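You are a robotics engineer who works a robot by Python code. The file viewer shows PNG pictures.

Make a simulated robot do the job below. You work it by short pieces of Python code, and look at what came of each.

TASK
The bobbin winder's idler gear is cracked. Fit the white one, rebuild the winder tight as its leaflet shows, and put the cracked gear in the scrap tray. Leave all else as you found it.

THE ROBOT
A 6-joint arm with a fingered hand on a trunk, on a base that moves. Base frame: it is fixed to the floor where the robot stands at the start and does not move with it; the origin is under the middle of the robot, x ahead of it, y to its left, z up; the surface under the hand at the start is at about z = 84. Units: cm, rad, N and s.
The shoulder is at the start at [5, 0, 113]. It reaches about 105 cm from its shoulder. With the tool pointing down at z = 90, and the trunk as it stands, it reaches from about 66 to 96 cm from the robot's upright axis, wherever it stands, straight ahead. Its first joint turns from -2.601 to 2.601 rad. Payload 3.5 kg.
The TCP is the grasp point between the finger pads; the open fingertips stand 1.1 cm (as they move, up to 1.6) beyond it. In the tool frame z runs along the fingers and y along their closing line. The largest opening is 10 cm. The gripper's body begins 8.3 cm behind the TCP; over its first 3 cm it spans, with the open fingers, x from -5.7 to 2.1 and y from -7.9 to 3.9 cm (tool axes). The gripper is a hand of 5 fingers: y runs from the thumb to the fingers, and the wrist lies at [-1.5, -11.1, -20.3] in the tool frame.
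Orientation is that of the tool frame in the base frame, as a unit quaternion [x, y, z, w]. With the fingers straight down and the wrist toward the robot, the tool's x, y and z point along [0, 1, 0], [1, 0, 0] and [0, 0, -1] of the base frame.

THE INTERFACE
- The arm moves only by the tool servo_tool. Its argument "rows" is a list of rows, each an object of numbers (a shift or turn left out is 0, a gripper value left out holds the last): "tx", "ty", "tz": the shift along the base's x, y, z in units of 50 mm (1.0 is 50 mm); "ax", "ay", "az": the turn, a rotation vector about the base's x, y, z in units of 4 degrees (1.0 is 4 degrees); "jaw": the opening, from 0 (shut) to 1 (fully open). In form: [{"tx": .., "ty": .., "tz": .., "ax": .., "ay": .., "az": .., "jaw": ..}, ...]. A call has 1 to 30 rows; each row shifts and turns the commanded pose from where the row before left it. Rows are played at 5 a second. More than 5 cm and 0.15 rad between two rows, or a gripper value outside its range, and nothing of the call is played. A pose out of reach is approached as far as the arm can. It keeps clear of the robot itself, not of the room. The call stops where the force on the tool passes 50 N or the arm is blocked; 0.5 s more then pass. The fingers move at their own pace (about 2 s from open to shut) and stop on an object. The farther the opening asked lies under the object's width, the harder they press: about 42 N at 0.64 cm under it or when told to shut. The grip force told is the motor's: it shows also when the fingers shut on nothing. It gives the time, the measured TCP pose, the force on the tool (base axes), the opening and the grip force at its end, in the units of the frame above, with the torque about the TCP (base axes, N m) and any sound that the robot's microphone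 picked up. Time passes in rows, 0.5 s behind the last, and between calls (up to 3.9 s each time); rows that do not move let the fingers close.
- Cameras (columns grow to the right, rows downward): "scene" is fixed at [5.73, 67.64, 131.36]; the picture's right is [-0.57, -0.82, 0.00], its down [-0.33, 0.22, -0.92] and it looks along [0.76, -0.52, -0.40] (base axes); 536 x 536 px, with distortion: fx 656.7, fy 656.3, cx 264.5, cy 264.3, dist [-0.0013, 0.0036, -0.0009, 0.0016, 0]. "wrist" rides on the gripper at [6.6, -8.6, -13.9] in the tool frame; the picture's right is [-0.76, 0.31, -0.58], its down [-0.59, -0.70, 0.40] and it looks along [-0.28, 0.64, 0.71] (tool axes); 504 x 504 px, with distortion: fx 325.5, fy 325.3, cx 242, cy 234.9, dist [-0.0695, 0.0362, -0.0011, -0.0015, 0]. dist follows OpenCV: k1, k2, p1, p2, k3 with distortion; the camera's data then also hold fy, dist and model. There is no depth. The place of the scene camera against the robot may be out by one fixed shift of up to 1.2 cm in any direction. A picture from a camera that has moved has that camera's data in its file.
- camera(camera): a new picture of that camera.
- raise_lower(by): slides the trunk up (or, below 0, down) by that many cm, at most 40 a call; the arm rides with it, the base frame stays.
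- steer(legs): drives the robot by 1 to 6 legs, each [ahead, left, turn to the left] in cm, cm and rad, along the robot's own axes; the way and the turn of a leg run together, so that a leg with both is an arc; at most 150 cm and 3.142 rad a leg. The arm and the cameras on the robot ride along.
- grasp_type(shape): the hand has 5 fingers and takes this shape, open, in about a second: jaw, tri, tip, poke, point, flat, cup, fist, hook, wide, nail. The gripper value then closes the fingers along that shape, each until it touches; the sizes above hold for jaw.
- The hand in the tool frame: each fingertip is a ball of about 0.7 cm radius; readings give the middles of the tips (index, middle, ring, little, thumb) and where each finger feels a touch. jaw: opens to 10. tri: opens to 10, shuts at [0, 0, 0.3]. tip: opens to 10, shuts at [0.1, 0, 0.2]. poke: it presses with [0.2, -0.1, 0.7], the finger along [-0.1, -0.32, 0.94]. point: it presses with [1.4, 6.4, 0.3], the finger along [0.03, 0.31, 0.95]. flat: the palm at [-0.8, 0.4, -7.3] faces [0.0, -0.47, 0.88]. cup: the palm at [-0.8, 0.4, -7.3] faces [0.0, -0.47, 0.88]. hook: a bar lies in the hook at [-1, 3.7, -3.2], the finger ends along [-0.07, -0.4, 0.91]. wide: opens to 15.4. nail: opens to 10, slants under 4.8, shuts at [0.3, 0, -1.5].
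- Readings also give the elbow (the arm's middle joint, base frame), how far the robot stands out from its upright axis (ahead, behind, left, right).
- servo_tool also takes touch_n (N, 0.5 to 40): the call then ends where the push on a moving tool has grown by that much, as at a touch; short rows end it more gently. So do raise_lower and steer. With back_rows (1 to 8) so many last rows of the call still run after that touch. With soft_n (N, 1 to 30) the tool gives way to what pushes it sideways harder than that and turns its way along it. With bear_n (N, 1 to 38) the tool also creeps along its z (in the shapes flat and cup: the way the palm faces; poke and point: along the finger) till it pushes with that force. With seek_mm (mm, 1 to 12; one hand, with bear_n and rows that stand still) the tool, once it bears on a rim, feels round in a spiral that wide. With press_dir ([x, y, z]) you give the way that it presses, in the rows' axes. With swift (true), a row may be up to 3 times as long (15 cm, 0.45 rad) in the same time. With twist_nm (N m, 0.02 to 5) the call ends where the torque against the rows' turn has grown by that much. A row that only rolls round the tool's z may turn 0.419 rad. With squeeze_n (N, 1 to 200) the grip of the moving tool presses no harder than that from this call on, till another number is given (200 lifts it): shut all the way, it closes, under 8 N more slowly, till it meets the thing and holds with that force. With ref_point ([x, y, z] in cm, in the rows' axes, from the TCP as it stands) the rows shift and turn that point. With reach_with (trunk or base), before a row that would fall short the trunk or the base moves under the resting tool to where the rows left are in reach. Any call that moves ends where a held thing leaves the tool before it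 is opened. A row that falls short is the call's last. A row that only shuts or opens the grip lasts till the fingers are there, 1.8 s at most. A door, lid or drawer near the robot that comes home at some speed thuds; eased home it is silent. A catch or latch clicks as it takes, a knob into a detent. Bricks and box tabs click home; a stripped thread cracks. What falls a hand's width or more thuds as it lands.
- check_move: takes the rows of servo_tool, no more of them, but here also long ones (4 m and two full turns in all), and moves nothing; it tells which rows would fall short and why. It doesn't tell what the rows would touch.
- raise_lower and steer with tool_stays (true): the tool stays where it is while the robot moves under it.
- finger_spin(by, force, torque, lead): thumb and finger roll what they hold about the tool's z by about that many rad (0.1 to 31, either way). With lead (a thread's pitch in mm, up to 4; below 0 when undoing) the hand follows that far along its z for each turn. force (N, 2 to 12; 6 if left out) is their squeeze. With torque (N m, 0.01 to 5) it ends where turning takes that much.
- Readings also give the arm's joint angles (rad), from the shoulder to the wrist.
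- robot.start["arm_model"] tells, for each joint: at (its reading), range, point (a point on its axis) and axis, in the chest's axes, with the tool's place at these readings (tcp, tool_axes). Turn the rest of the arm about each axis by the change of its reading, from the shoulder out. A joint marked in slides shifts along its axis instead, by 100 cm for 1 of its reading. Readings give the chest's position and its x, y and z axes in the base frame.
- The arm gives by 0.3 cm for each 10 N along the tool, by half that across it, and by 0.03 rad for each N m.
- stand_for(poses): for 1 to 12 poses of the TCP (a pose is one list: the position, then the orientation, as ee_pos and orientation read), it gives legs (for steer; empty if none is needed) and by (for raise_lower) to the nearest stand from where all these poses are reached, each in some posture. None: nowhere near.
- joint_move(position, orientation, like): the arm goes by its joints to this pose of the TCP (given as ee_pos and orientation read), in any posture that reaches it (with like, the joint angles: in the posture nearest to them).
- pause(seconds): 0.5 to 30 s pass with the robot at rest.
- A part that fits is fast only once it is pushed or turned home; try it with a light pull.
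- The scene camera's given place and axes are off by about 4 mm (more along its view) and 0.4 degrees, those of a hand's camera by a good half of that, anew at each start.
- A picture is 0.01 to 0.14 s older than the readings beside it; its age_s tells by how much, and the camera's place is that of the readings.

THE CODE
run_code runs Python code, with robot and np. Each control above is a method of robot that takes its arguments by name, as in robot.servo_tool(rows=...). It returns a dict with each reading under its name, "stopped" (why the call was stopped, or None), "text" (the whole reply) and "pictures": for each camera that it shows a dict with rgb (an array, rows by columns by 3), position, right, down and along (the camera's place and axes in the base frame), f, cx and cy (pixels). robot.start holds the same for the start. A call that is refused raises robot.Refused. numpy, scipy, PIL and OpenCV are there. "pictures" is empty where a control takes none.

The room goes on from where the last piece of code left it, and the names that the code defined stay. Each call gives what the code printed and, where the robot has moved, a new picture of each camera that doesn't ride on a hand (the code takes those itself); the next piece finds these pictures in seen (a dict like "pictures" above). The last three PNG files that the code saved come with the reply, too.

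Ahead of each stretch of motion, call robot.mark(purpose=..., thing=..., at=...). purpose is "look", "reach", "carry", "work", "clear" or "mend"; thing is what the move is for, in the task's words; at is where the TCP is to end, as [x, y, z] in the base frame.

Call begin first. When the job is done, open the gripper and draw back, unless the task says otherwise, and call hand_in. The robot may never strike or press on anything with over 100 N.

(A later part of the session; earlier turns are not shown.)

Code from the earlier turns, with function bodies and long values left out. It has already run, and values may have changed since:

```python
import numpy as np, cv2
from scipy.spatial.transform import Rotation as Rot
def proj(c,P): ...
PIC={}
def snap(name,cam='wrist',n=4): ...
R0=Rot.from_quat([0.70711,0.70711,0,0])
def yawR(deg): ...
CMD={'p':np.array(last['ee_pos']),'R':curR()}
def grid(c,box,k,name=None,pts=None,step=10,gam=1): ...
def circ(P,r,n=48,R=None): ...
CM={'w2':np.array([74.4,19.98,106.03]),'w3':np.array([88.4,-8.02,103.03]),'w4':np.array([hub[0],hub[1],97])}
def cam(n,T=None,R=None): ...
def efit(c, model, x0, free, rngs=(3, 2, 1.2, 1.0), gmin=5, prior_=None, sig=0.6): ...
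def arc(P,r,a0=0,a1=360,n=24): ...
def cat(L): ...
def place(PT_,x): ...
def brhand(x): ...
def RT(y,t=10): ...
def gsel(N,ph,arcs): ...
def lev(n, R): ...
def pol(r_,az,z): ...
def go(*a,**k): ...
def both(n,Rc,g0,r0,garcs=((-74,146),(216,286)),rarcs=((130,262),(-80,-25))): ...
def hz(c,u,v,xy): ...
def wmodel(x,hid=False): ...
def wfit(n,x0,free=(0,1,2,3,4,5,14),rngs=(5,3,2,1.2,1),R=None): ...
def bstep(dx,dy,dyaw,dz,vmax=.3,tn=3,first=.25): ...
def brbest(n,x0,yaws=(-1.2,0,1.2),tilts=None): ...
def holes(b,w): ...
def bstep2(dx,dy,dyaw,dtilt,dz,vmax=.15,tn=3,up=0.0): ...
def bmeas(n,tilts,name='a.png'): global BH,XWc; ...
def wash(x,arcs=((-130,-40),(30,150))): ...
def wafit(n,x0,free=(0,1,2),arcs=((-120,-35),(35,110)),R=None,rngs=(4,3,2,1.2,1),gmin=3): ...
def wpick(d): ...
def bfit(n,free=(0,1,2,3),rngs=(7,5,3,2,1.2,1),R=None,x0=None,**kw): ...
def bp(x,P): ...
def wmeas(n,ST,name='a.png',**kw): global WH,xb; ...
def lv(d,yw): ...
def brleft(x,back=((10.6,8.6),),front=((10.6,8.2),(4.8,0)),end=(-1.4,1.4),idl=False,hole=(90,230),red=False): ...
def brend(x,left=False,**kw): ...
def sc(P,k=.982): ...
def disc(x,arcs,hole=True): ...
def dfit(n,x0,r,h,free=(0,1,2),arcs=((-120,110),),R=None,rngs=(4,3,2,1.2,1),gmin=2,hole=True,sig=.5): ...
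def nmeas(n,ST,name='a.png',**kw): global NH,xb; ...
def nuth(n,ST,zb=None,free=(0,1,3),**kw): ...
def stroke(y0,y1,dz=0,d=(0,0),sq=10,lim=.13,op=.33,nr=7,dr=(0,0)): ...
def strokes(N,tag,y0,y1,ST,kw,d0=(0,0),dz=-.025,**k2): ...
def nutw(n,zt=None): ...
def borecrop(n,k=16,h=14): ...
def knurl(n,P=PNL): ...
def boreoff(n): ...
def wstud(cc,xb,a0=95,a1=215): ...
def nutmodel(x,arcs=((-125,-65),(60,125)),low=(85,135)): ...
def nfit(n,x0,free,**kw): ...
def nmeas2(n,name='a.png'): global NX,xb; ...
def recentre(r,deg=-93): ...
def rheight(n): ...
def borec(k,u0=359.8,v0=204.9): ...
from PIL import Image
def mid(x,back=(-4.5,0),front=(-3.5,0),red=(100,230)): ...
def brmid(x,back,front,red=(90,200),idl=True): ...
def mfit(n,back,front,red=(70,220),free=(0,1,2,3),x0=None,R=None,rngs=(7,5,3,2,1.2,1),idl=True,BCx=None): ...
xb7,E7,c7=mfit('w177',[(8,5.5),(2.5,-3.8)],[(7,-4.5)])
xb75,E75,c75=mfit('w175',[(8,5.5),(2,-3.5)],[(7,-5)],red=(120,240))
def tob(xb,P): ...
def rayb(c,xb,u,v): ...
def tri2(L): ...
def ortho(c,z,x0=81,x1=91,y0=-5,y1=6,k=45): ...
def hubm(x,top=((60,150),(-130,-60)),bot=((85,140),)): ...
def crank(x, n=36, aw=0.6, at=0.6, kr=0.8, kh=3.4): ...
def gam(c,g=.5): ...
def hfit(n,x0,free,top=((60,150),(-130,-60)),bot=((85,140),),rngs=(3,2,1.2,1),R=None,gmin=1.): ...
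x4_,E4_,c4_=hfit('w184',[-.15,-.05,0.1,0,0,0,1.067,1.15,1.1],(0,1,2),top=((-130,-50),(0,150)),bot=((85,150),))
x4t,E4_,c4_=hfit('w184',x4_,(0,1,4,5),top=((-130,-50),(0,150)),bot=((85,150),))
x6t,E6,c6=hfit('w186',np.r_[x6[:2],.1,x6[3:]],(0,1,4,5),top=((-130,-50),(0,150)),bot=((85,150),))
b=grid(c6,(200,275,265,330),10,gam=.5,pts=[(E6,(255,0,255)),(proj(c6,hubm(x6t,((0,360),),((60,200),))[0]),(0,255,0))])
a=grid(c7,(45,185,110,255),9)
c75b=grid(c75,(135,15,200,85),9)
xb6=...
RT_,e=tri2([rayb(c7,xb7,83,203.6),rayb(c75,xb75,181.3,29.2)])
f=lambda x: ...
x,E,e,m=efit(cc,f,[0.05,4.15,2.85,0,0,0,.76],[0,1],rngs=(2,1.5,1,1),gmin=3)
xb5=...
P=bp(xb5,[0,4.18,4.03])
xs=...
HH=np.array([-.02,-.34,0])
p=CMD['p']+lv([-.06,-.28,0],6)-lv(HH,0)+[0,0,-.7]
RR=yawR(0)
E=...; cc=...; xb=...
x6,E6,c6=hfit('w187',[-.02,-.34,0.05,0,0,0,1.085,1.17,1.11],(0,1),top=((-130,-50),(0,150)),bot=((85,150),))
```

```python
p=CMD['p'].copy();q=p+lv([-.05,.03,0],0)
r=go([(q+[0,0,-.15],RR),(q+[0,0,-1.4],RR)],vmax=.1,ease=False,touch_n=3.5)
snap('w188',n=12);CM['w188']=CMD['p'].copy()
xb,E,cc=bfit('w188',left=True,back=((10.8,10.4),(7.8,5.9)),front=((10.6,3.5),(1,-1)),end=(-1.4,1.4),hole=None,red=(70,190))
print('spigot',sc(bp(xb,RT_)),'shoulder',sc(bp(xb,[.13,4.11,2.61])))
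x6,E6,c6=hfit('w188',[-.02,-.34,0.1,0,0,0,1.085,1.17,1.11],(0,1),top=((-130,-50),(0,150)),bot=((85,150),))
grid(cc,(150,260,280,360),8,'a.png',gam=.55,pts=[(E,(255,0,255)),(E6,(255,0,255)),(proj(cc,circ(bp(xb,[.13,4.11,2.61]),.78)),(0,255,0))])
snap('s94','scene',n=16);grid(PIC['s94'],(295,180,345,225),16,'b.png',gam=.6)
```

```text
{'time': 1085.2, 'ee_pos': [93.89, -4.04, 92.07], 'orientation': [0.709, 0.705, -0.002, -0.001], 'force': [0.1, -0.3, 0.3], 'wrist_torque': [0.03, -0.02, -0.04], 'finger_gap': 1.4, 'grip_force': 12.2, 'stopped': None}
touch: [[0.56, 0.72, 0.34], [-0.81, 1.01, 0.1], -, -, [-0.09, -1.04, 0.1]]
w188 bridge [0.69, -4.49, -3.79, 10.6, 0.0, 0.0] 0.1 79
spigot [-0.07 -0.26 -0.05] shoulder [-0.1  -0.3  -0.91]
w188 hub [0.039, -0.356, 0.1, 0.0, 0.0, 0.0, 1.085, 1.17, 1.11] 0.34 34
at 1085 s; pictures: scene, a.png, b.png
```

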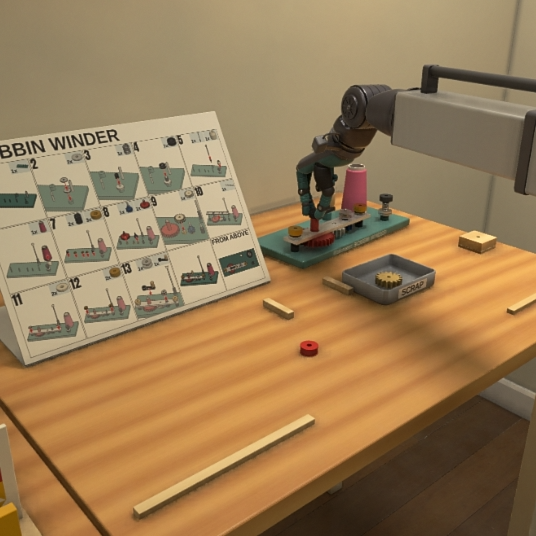

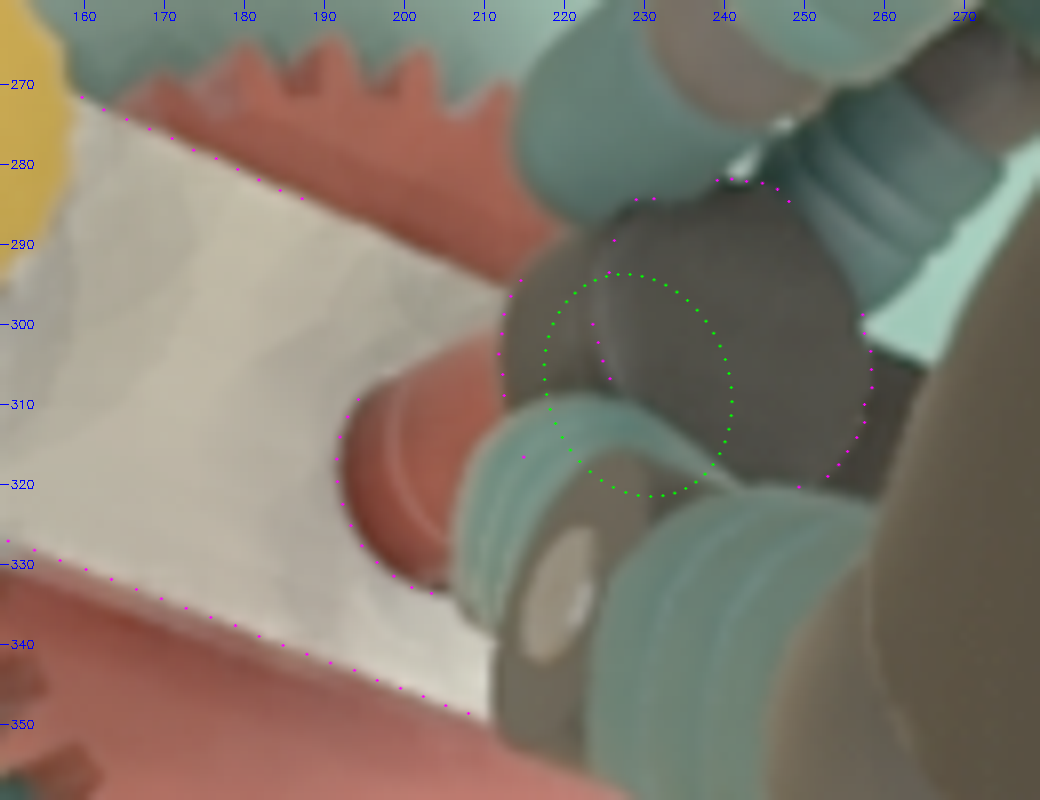

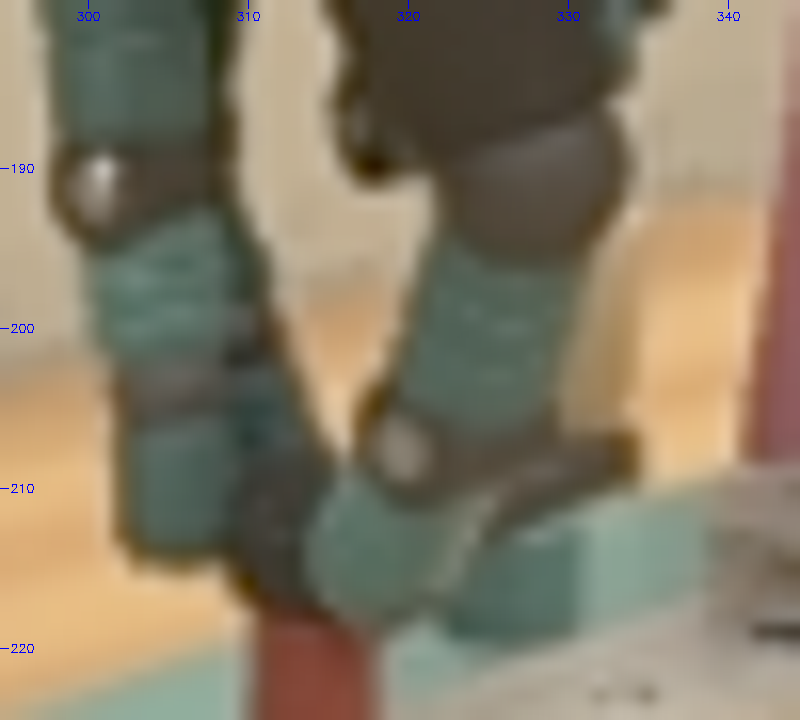

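```python
robot.mark(purpose='work',thing='crank',at=[93.9,-4.1,91.8])
p=CMD['p'].copy()
r=go([(p+[0,0,-.6],RR)],vmax=.08,ease=False,touch_n=7)
snap('w189',n=12);CM['w189']=CMD['p'].copy()
xb,E,cc=bfit('w189',left=True,back=((10.8,10.4),(7.8,5.9)),front=((10.6,3.5),(1,-1)),end=(-1.4,1.4),hole=None,red=(70,190))
print('spigot',sc(bp(xb,RT_)),'shoulder',sc(bp(xb,[.13,4.11,2.61])))
x6,E6,c6=hfit('w189',[-.1,-.3,0.3,0,0,0,1.085,1.17,1.11],(0,1),top=((-130,-50),(0,150)),bot=((85,150),))
grid(cc,(150,260,280,360),8,'a.png',gam=.55,pts=[(E,(255,0,255)),(E6,(255,0,255)),(proj(cc,circ(bp(xb,[.13,4.11,2.61]),.78)),(0,255,0))])
```

```text
{'time': 1087.5, 'ee_pos': [93.82, -4.13, 91.96], 'orientation': [0.709, 0.705, -0.001, 0.003], 'force': [1.2, 0.3, 1.7], 'wrist_torque': [0.01, -0.06, 0.02], 'finger_gap': 1.65, 'grip_force': 18.0, 'stopped': "stopped in row 8: the force on the tool changed by as much as was asked; the commanded pose now lies on the row's line, as far along as the tool got"}
touch: [[0.36, 0.67, 0.23], [-0.9, 0.93, 0.21], -, -, [-0.14, -0.88, 0.04]]
heard: snap
w189 bridge [0.76, -4.5, -3.58, 10.56, 0.0, 0.0] 0.1 78
spigot [ 0.   -0.27  0.15] shoulder [-0.02 -0.31 -0.7 ]
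w189 hub [0.077, -0.484, 0.3, 0.0, 0.0, 0.0, 1.085, 1.17, 1.11] 0.26 38
at 1087 s; pictures: scene, a.png
```

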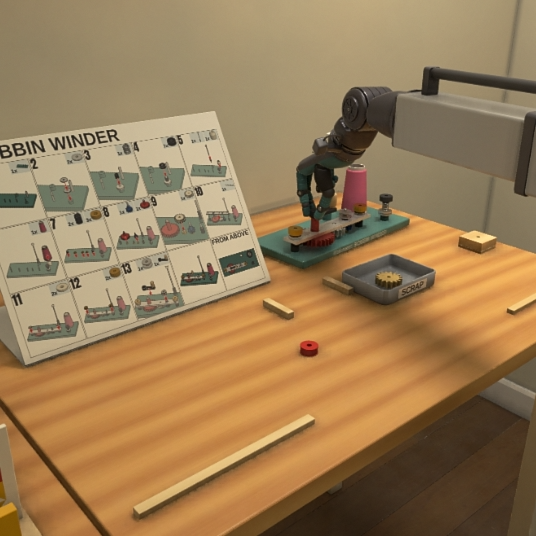

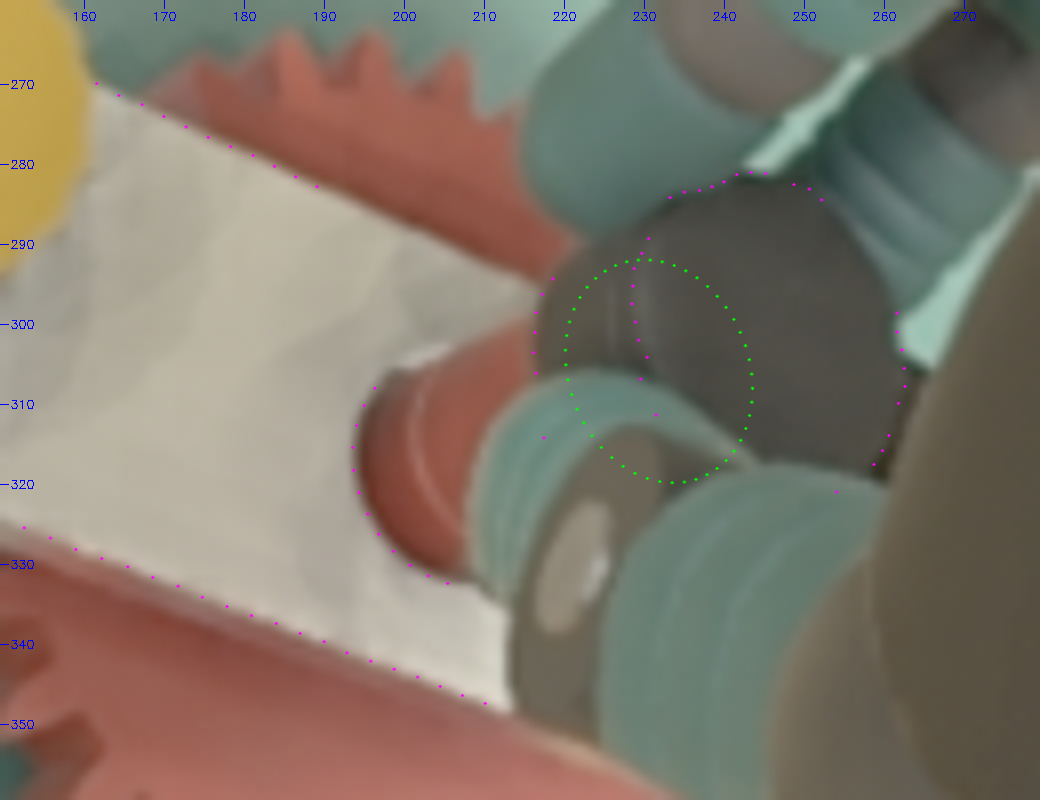

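```python
p=CMD['p'].copy()
r=go([(p+[0,0,.4],RR)],vmax=.06,ease=False,touch_n=4)
r=robot.pause(seconds=.6);print([l for l in r['text'].split('\n') if l.startswith(('mean','heard','ee_pos','grip'))])
snap('w190',n=12);CM['w190']=CMD['p'].copy()
xb,E,cc=bfit('w190',left=True,back=((10.8,10.4),(7.8,5.9)),front=((10.6,3.5),(1,-1)),end=(-1.4,1.4),hole=None,red=(70,190))
print('spigot',sc(bp(xb,RT_)),'shoulder',sc(bp(xb,[.13,4.11,2.61])))
x6,E6,c6=hfit('w190',[0,-.35,0.3,0,0,0,1.085,1.17,1.11],(0,1),top=((-130,-50),(0,150)),bot=((85,150),))
grid(cc,(150,260,280,360),8,'a.png',gam=.55)
```

```text
{'time': 1089.0, 'ee_pos': [93.87, -4.1, 91.94], 'orientation': [0.709, 0.705, -0.001, 0.002], 'force': [-0.8, -0.3, -2.1], 'wrist_torque': [-0.01, -0.02, -0.02], 'finger_gap': 1.55, 'grip_force': 18.4, 'stopped': None}
touch: [[0.53, 0.53, 0.18], [-0.7, 1.07, 0.22], -, -, [-0.11, -0.94, 0.13]]
['ee_pos: [93.88, -4.1, 91.94]', 'mean force: [-0.74, 0.23, -2.95]', 'grip_force: 18.2']
w190 bridge [0.73, -4.54, -3.81, 10.5, 0.0, 0.0] 0.1 77
spigot [-0.02 -0.31 -0.08] shoulder [-0.05 -0.35 -0.94]
w190 hub [0.035, -0.436, 0.3, 0.0, 0.0, 0.0, 1.085, 1.17, 1.11] 0.31 41
at 1090 s; pictures: scene, a.png
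```

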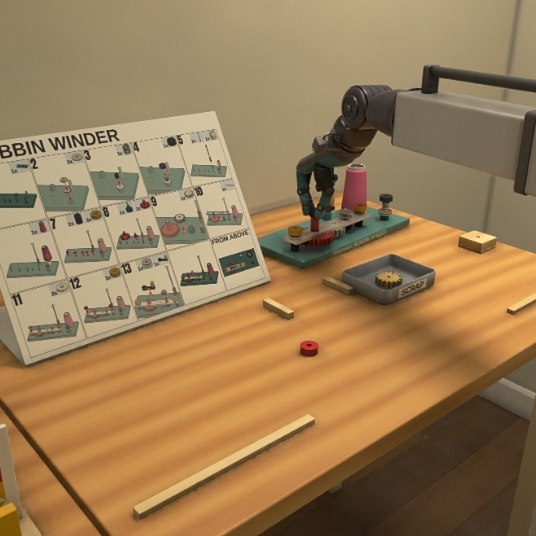

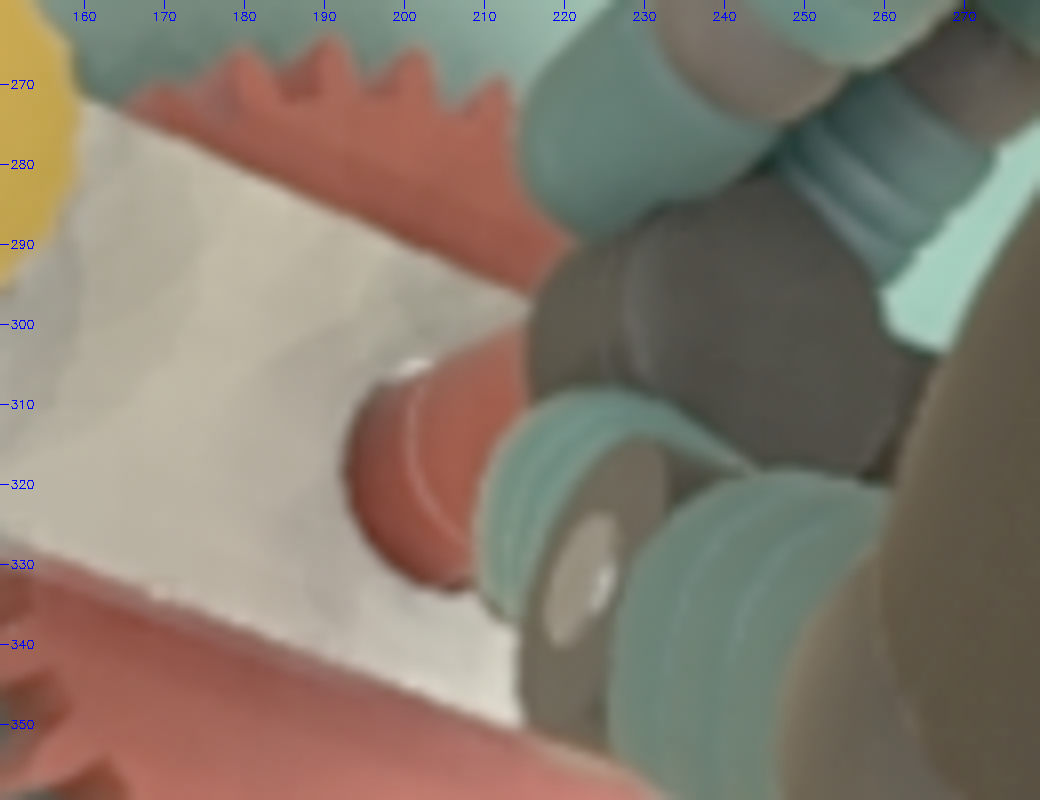

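```python
robot.mark(purpose='clear',thing='crank',at=[93.5,-4.2,97.5])
p=CMD['p'].copy()
r=go([(p+[0,0,-.25],RR)],jaw=.36,vmax=.1,ease=False,extra=2)
print(r.get('touch'),r['fingertips'])
if not r.get('touch'):
    p=CMD['p'].copy()
    r=go([(p+[0,0,3],RR),(p+[-.5,0,5.5],RR)],vmax=1.2,touch_n=4)
    snap('w191',n=12);CM['w191']=CMD['p'].copy()
    Image.fromarray(PIC['w191']['rgb']).resize((1008,1008),Image.LANCZOS).save('a.png')
    snap('s95','scene',n=16);grid(PIC['s95'],(255,150,425,310),6,'b.png',gam=.8)
```

```text
{'time': 1091.8, 'ee_pos': [93.69, -4.06, 92.17], 'orientation': [0.709, 0.705, -0.001, 0.002], 'force': [0.8, -0.1, -0.3], 'wrist_torque': [-0.04, 0.01, 0.02], 'finger_gap': 3.79, 'grip_force': 0.0, 'stopped': None}
mean force: [0.21, 0.28, -0.37]
None [[0.91, 2.44, 0.38], [-0.89, 2.56, 0.3], [-2.31, -1.73, -4.08], [-3.33, -1.57, -4.91], [0.04, -2.56, 0.22]]
{'time': 1094.4, 'ee_pos': [93.41, -4.28, 97.41], 'orientation': [0.709, 0.705, -0.001, 0.002], 'force': [-0.2, -0.6, -1.0], 'wrist_torque': [-0.01, 0.01, 0.03], 'finger_gap': 3.79, 'grip_force': 0.2, 'stopped': None}
at 1094 s; pictures: scene, a.png, b.png
```

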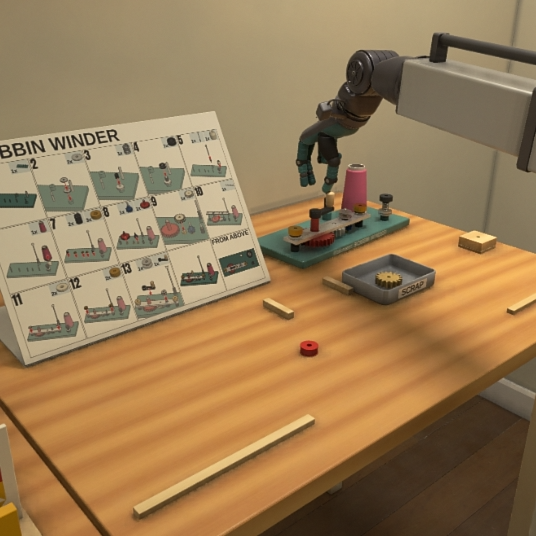

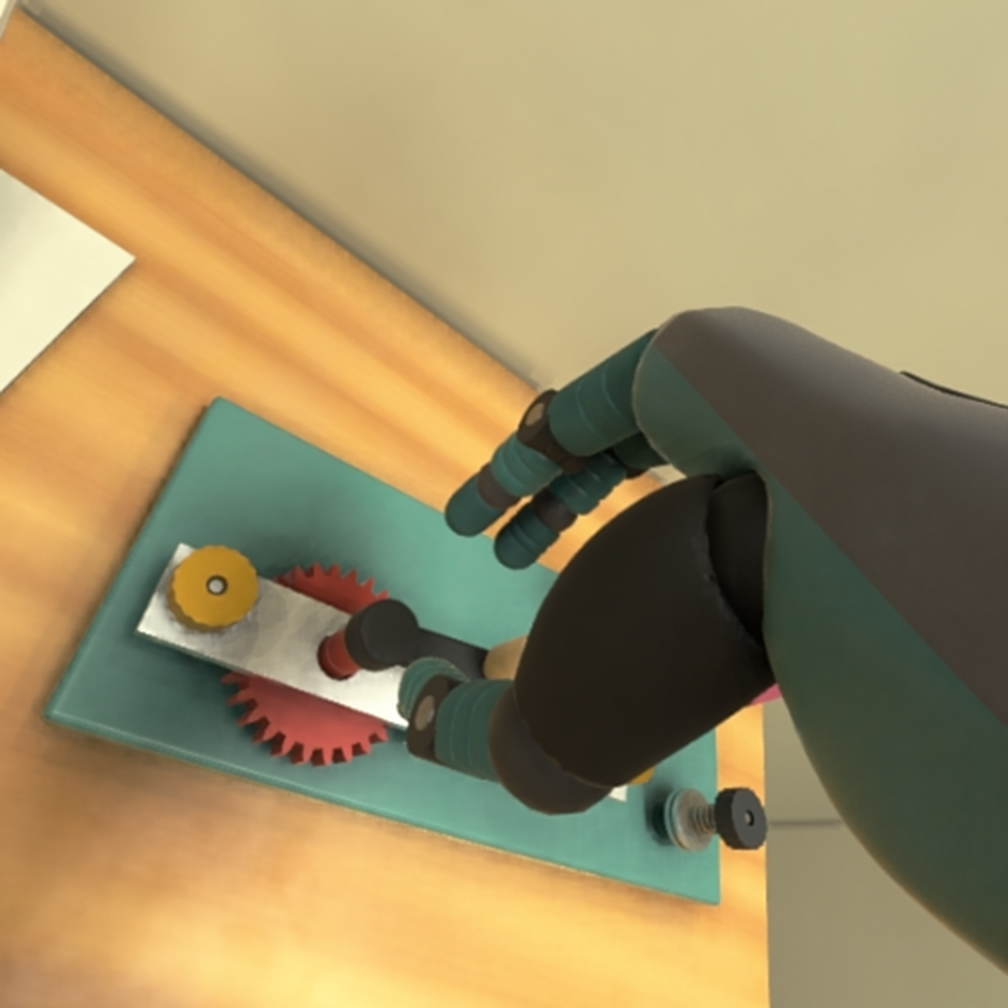

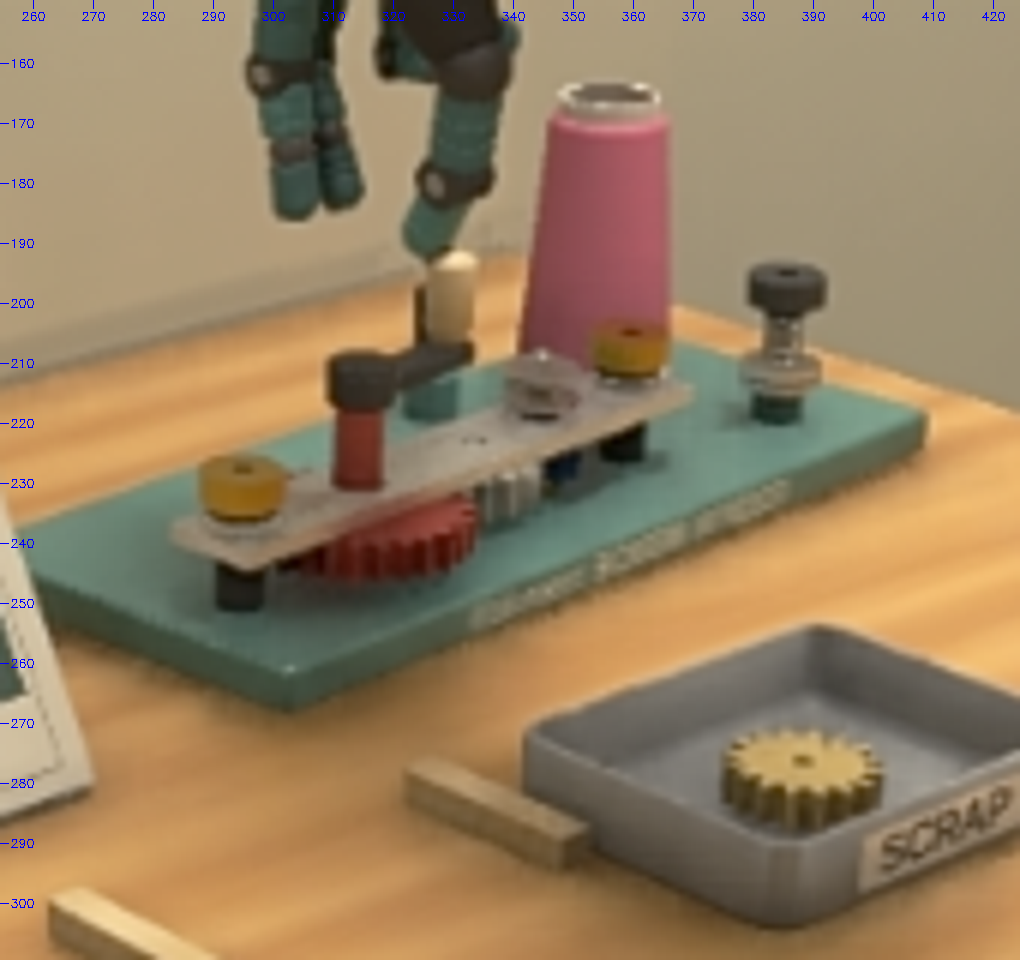

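```python
robot.mark(purpose='clear',thing='bobbin winder',at=[79,-5,106])
r=go([([90,-4.5,102],RR),([79,-5,106],RR)],jaw=1.0,vmax=2.2,extra=1)
snap('w192',n=12);snap('s96','scene',n=16)
Image.fromarray(PIC['w192']['rgb']).resize((1008,1008),Image.LANCZOS).save('a.png')
s0=robot.start['pictures']['scene']['rgb'];s1=PIC['s96']['rgb']
Image.fromarray(np.hstack([s0,s1])).save('b.png')
box=(250,125,445,310)
Image.fromarray(np.hstack([grid({'rgb':s0},box,4,gam=.8,step=20),grid({'rgb':s1},box,4,gam=.8,step=20)])).save('c.png')
```

```text
{'time': 1096.8, 'ee_pos': [79.17, -4.69, 106.18], 'orientation': [0.709, 0.705, -0.001, 0.002], 'force': [-0.6, -0.1, -0.5], 'wrist_torque': [0.03, 0.0, 0.01], 'finger_gap': 9.97, 'grip_force': 0.1, 'stopped': None}
at 1097 s; pictures: scene, a.png, b.png, c.png
```

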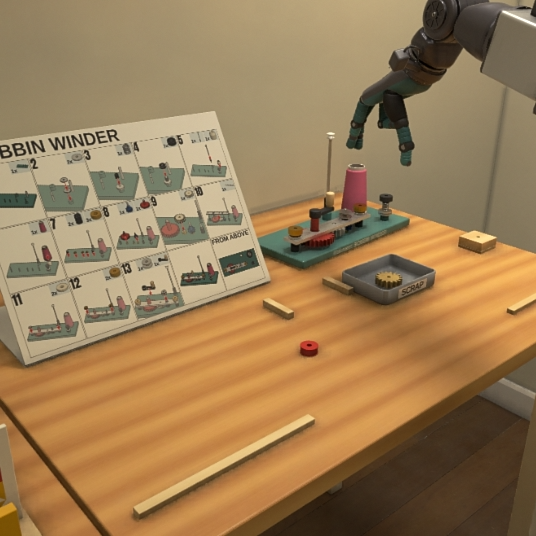

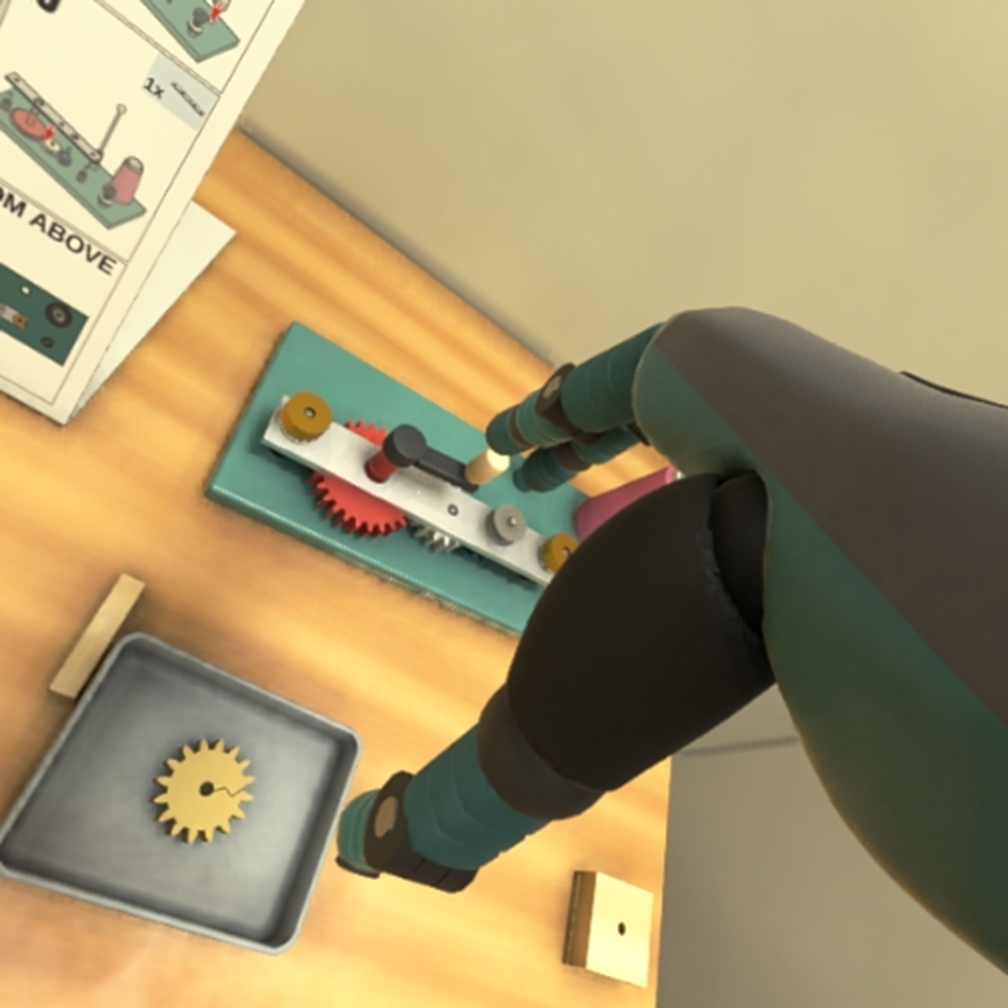

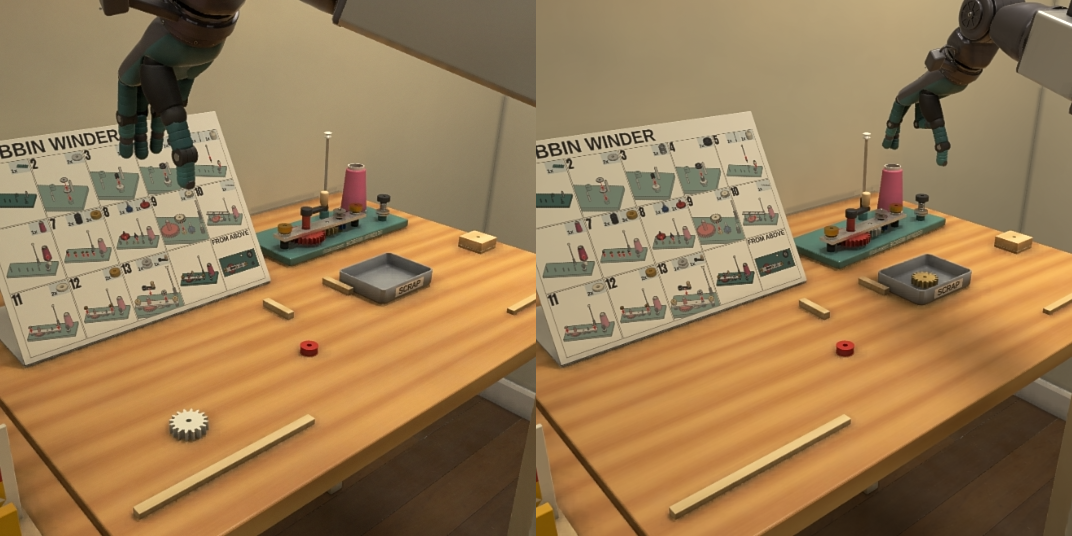

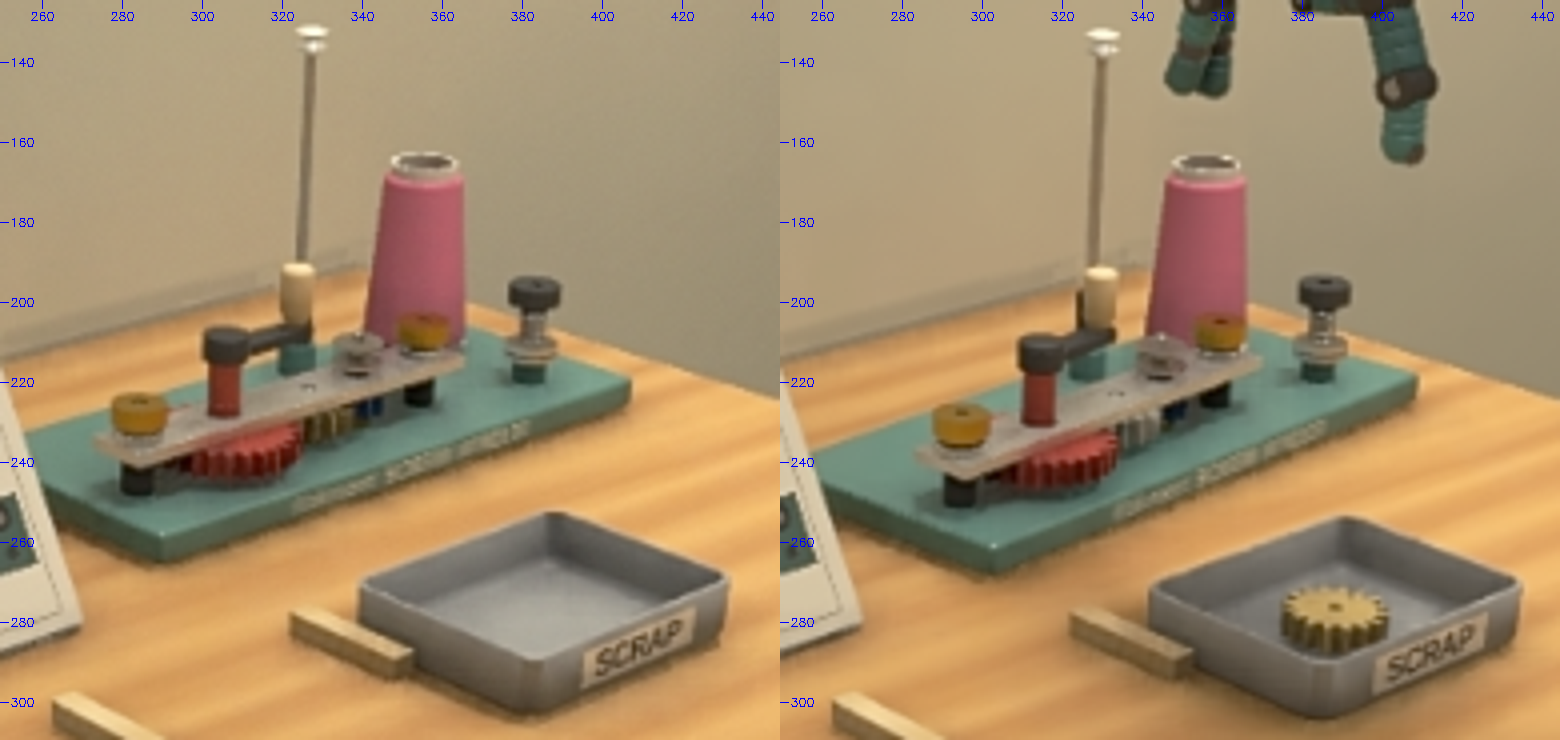

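Request:
hand_in()

```text
Handed in.
```

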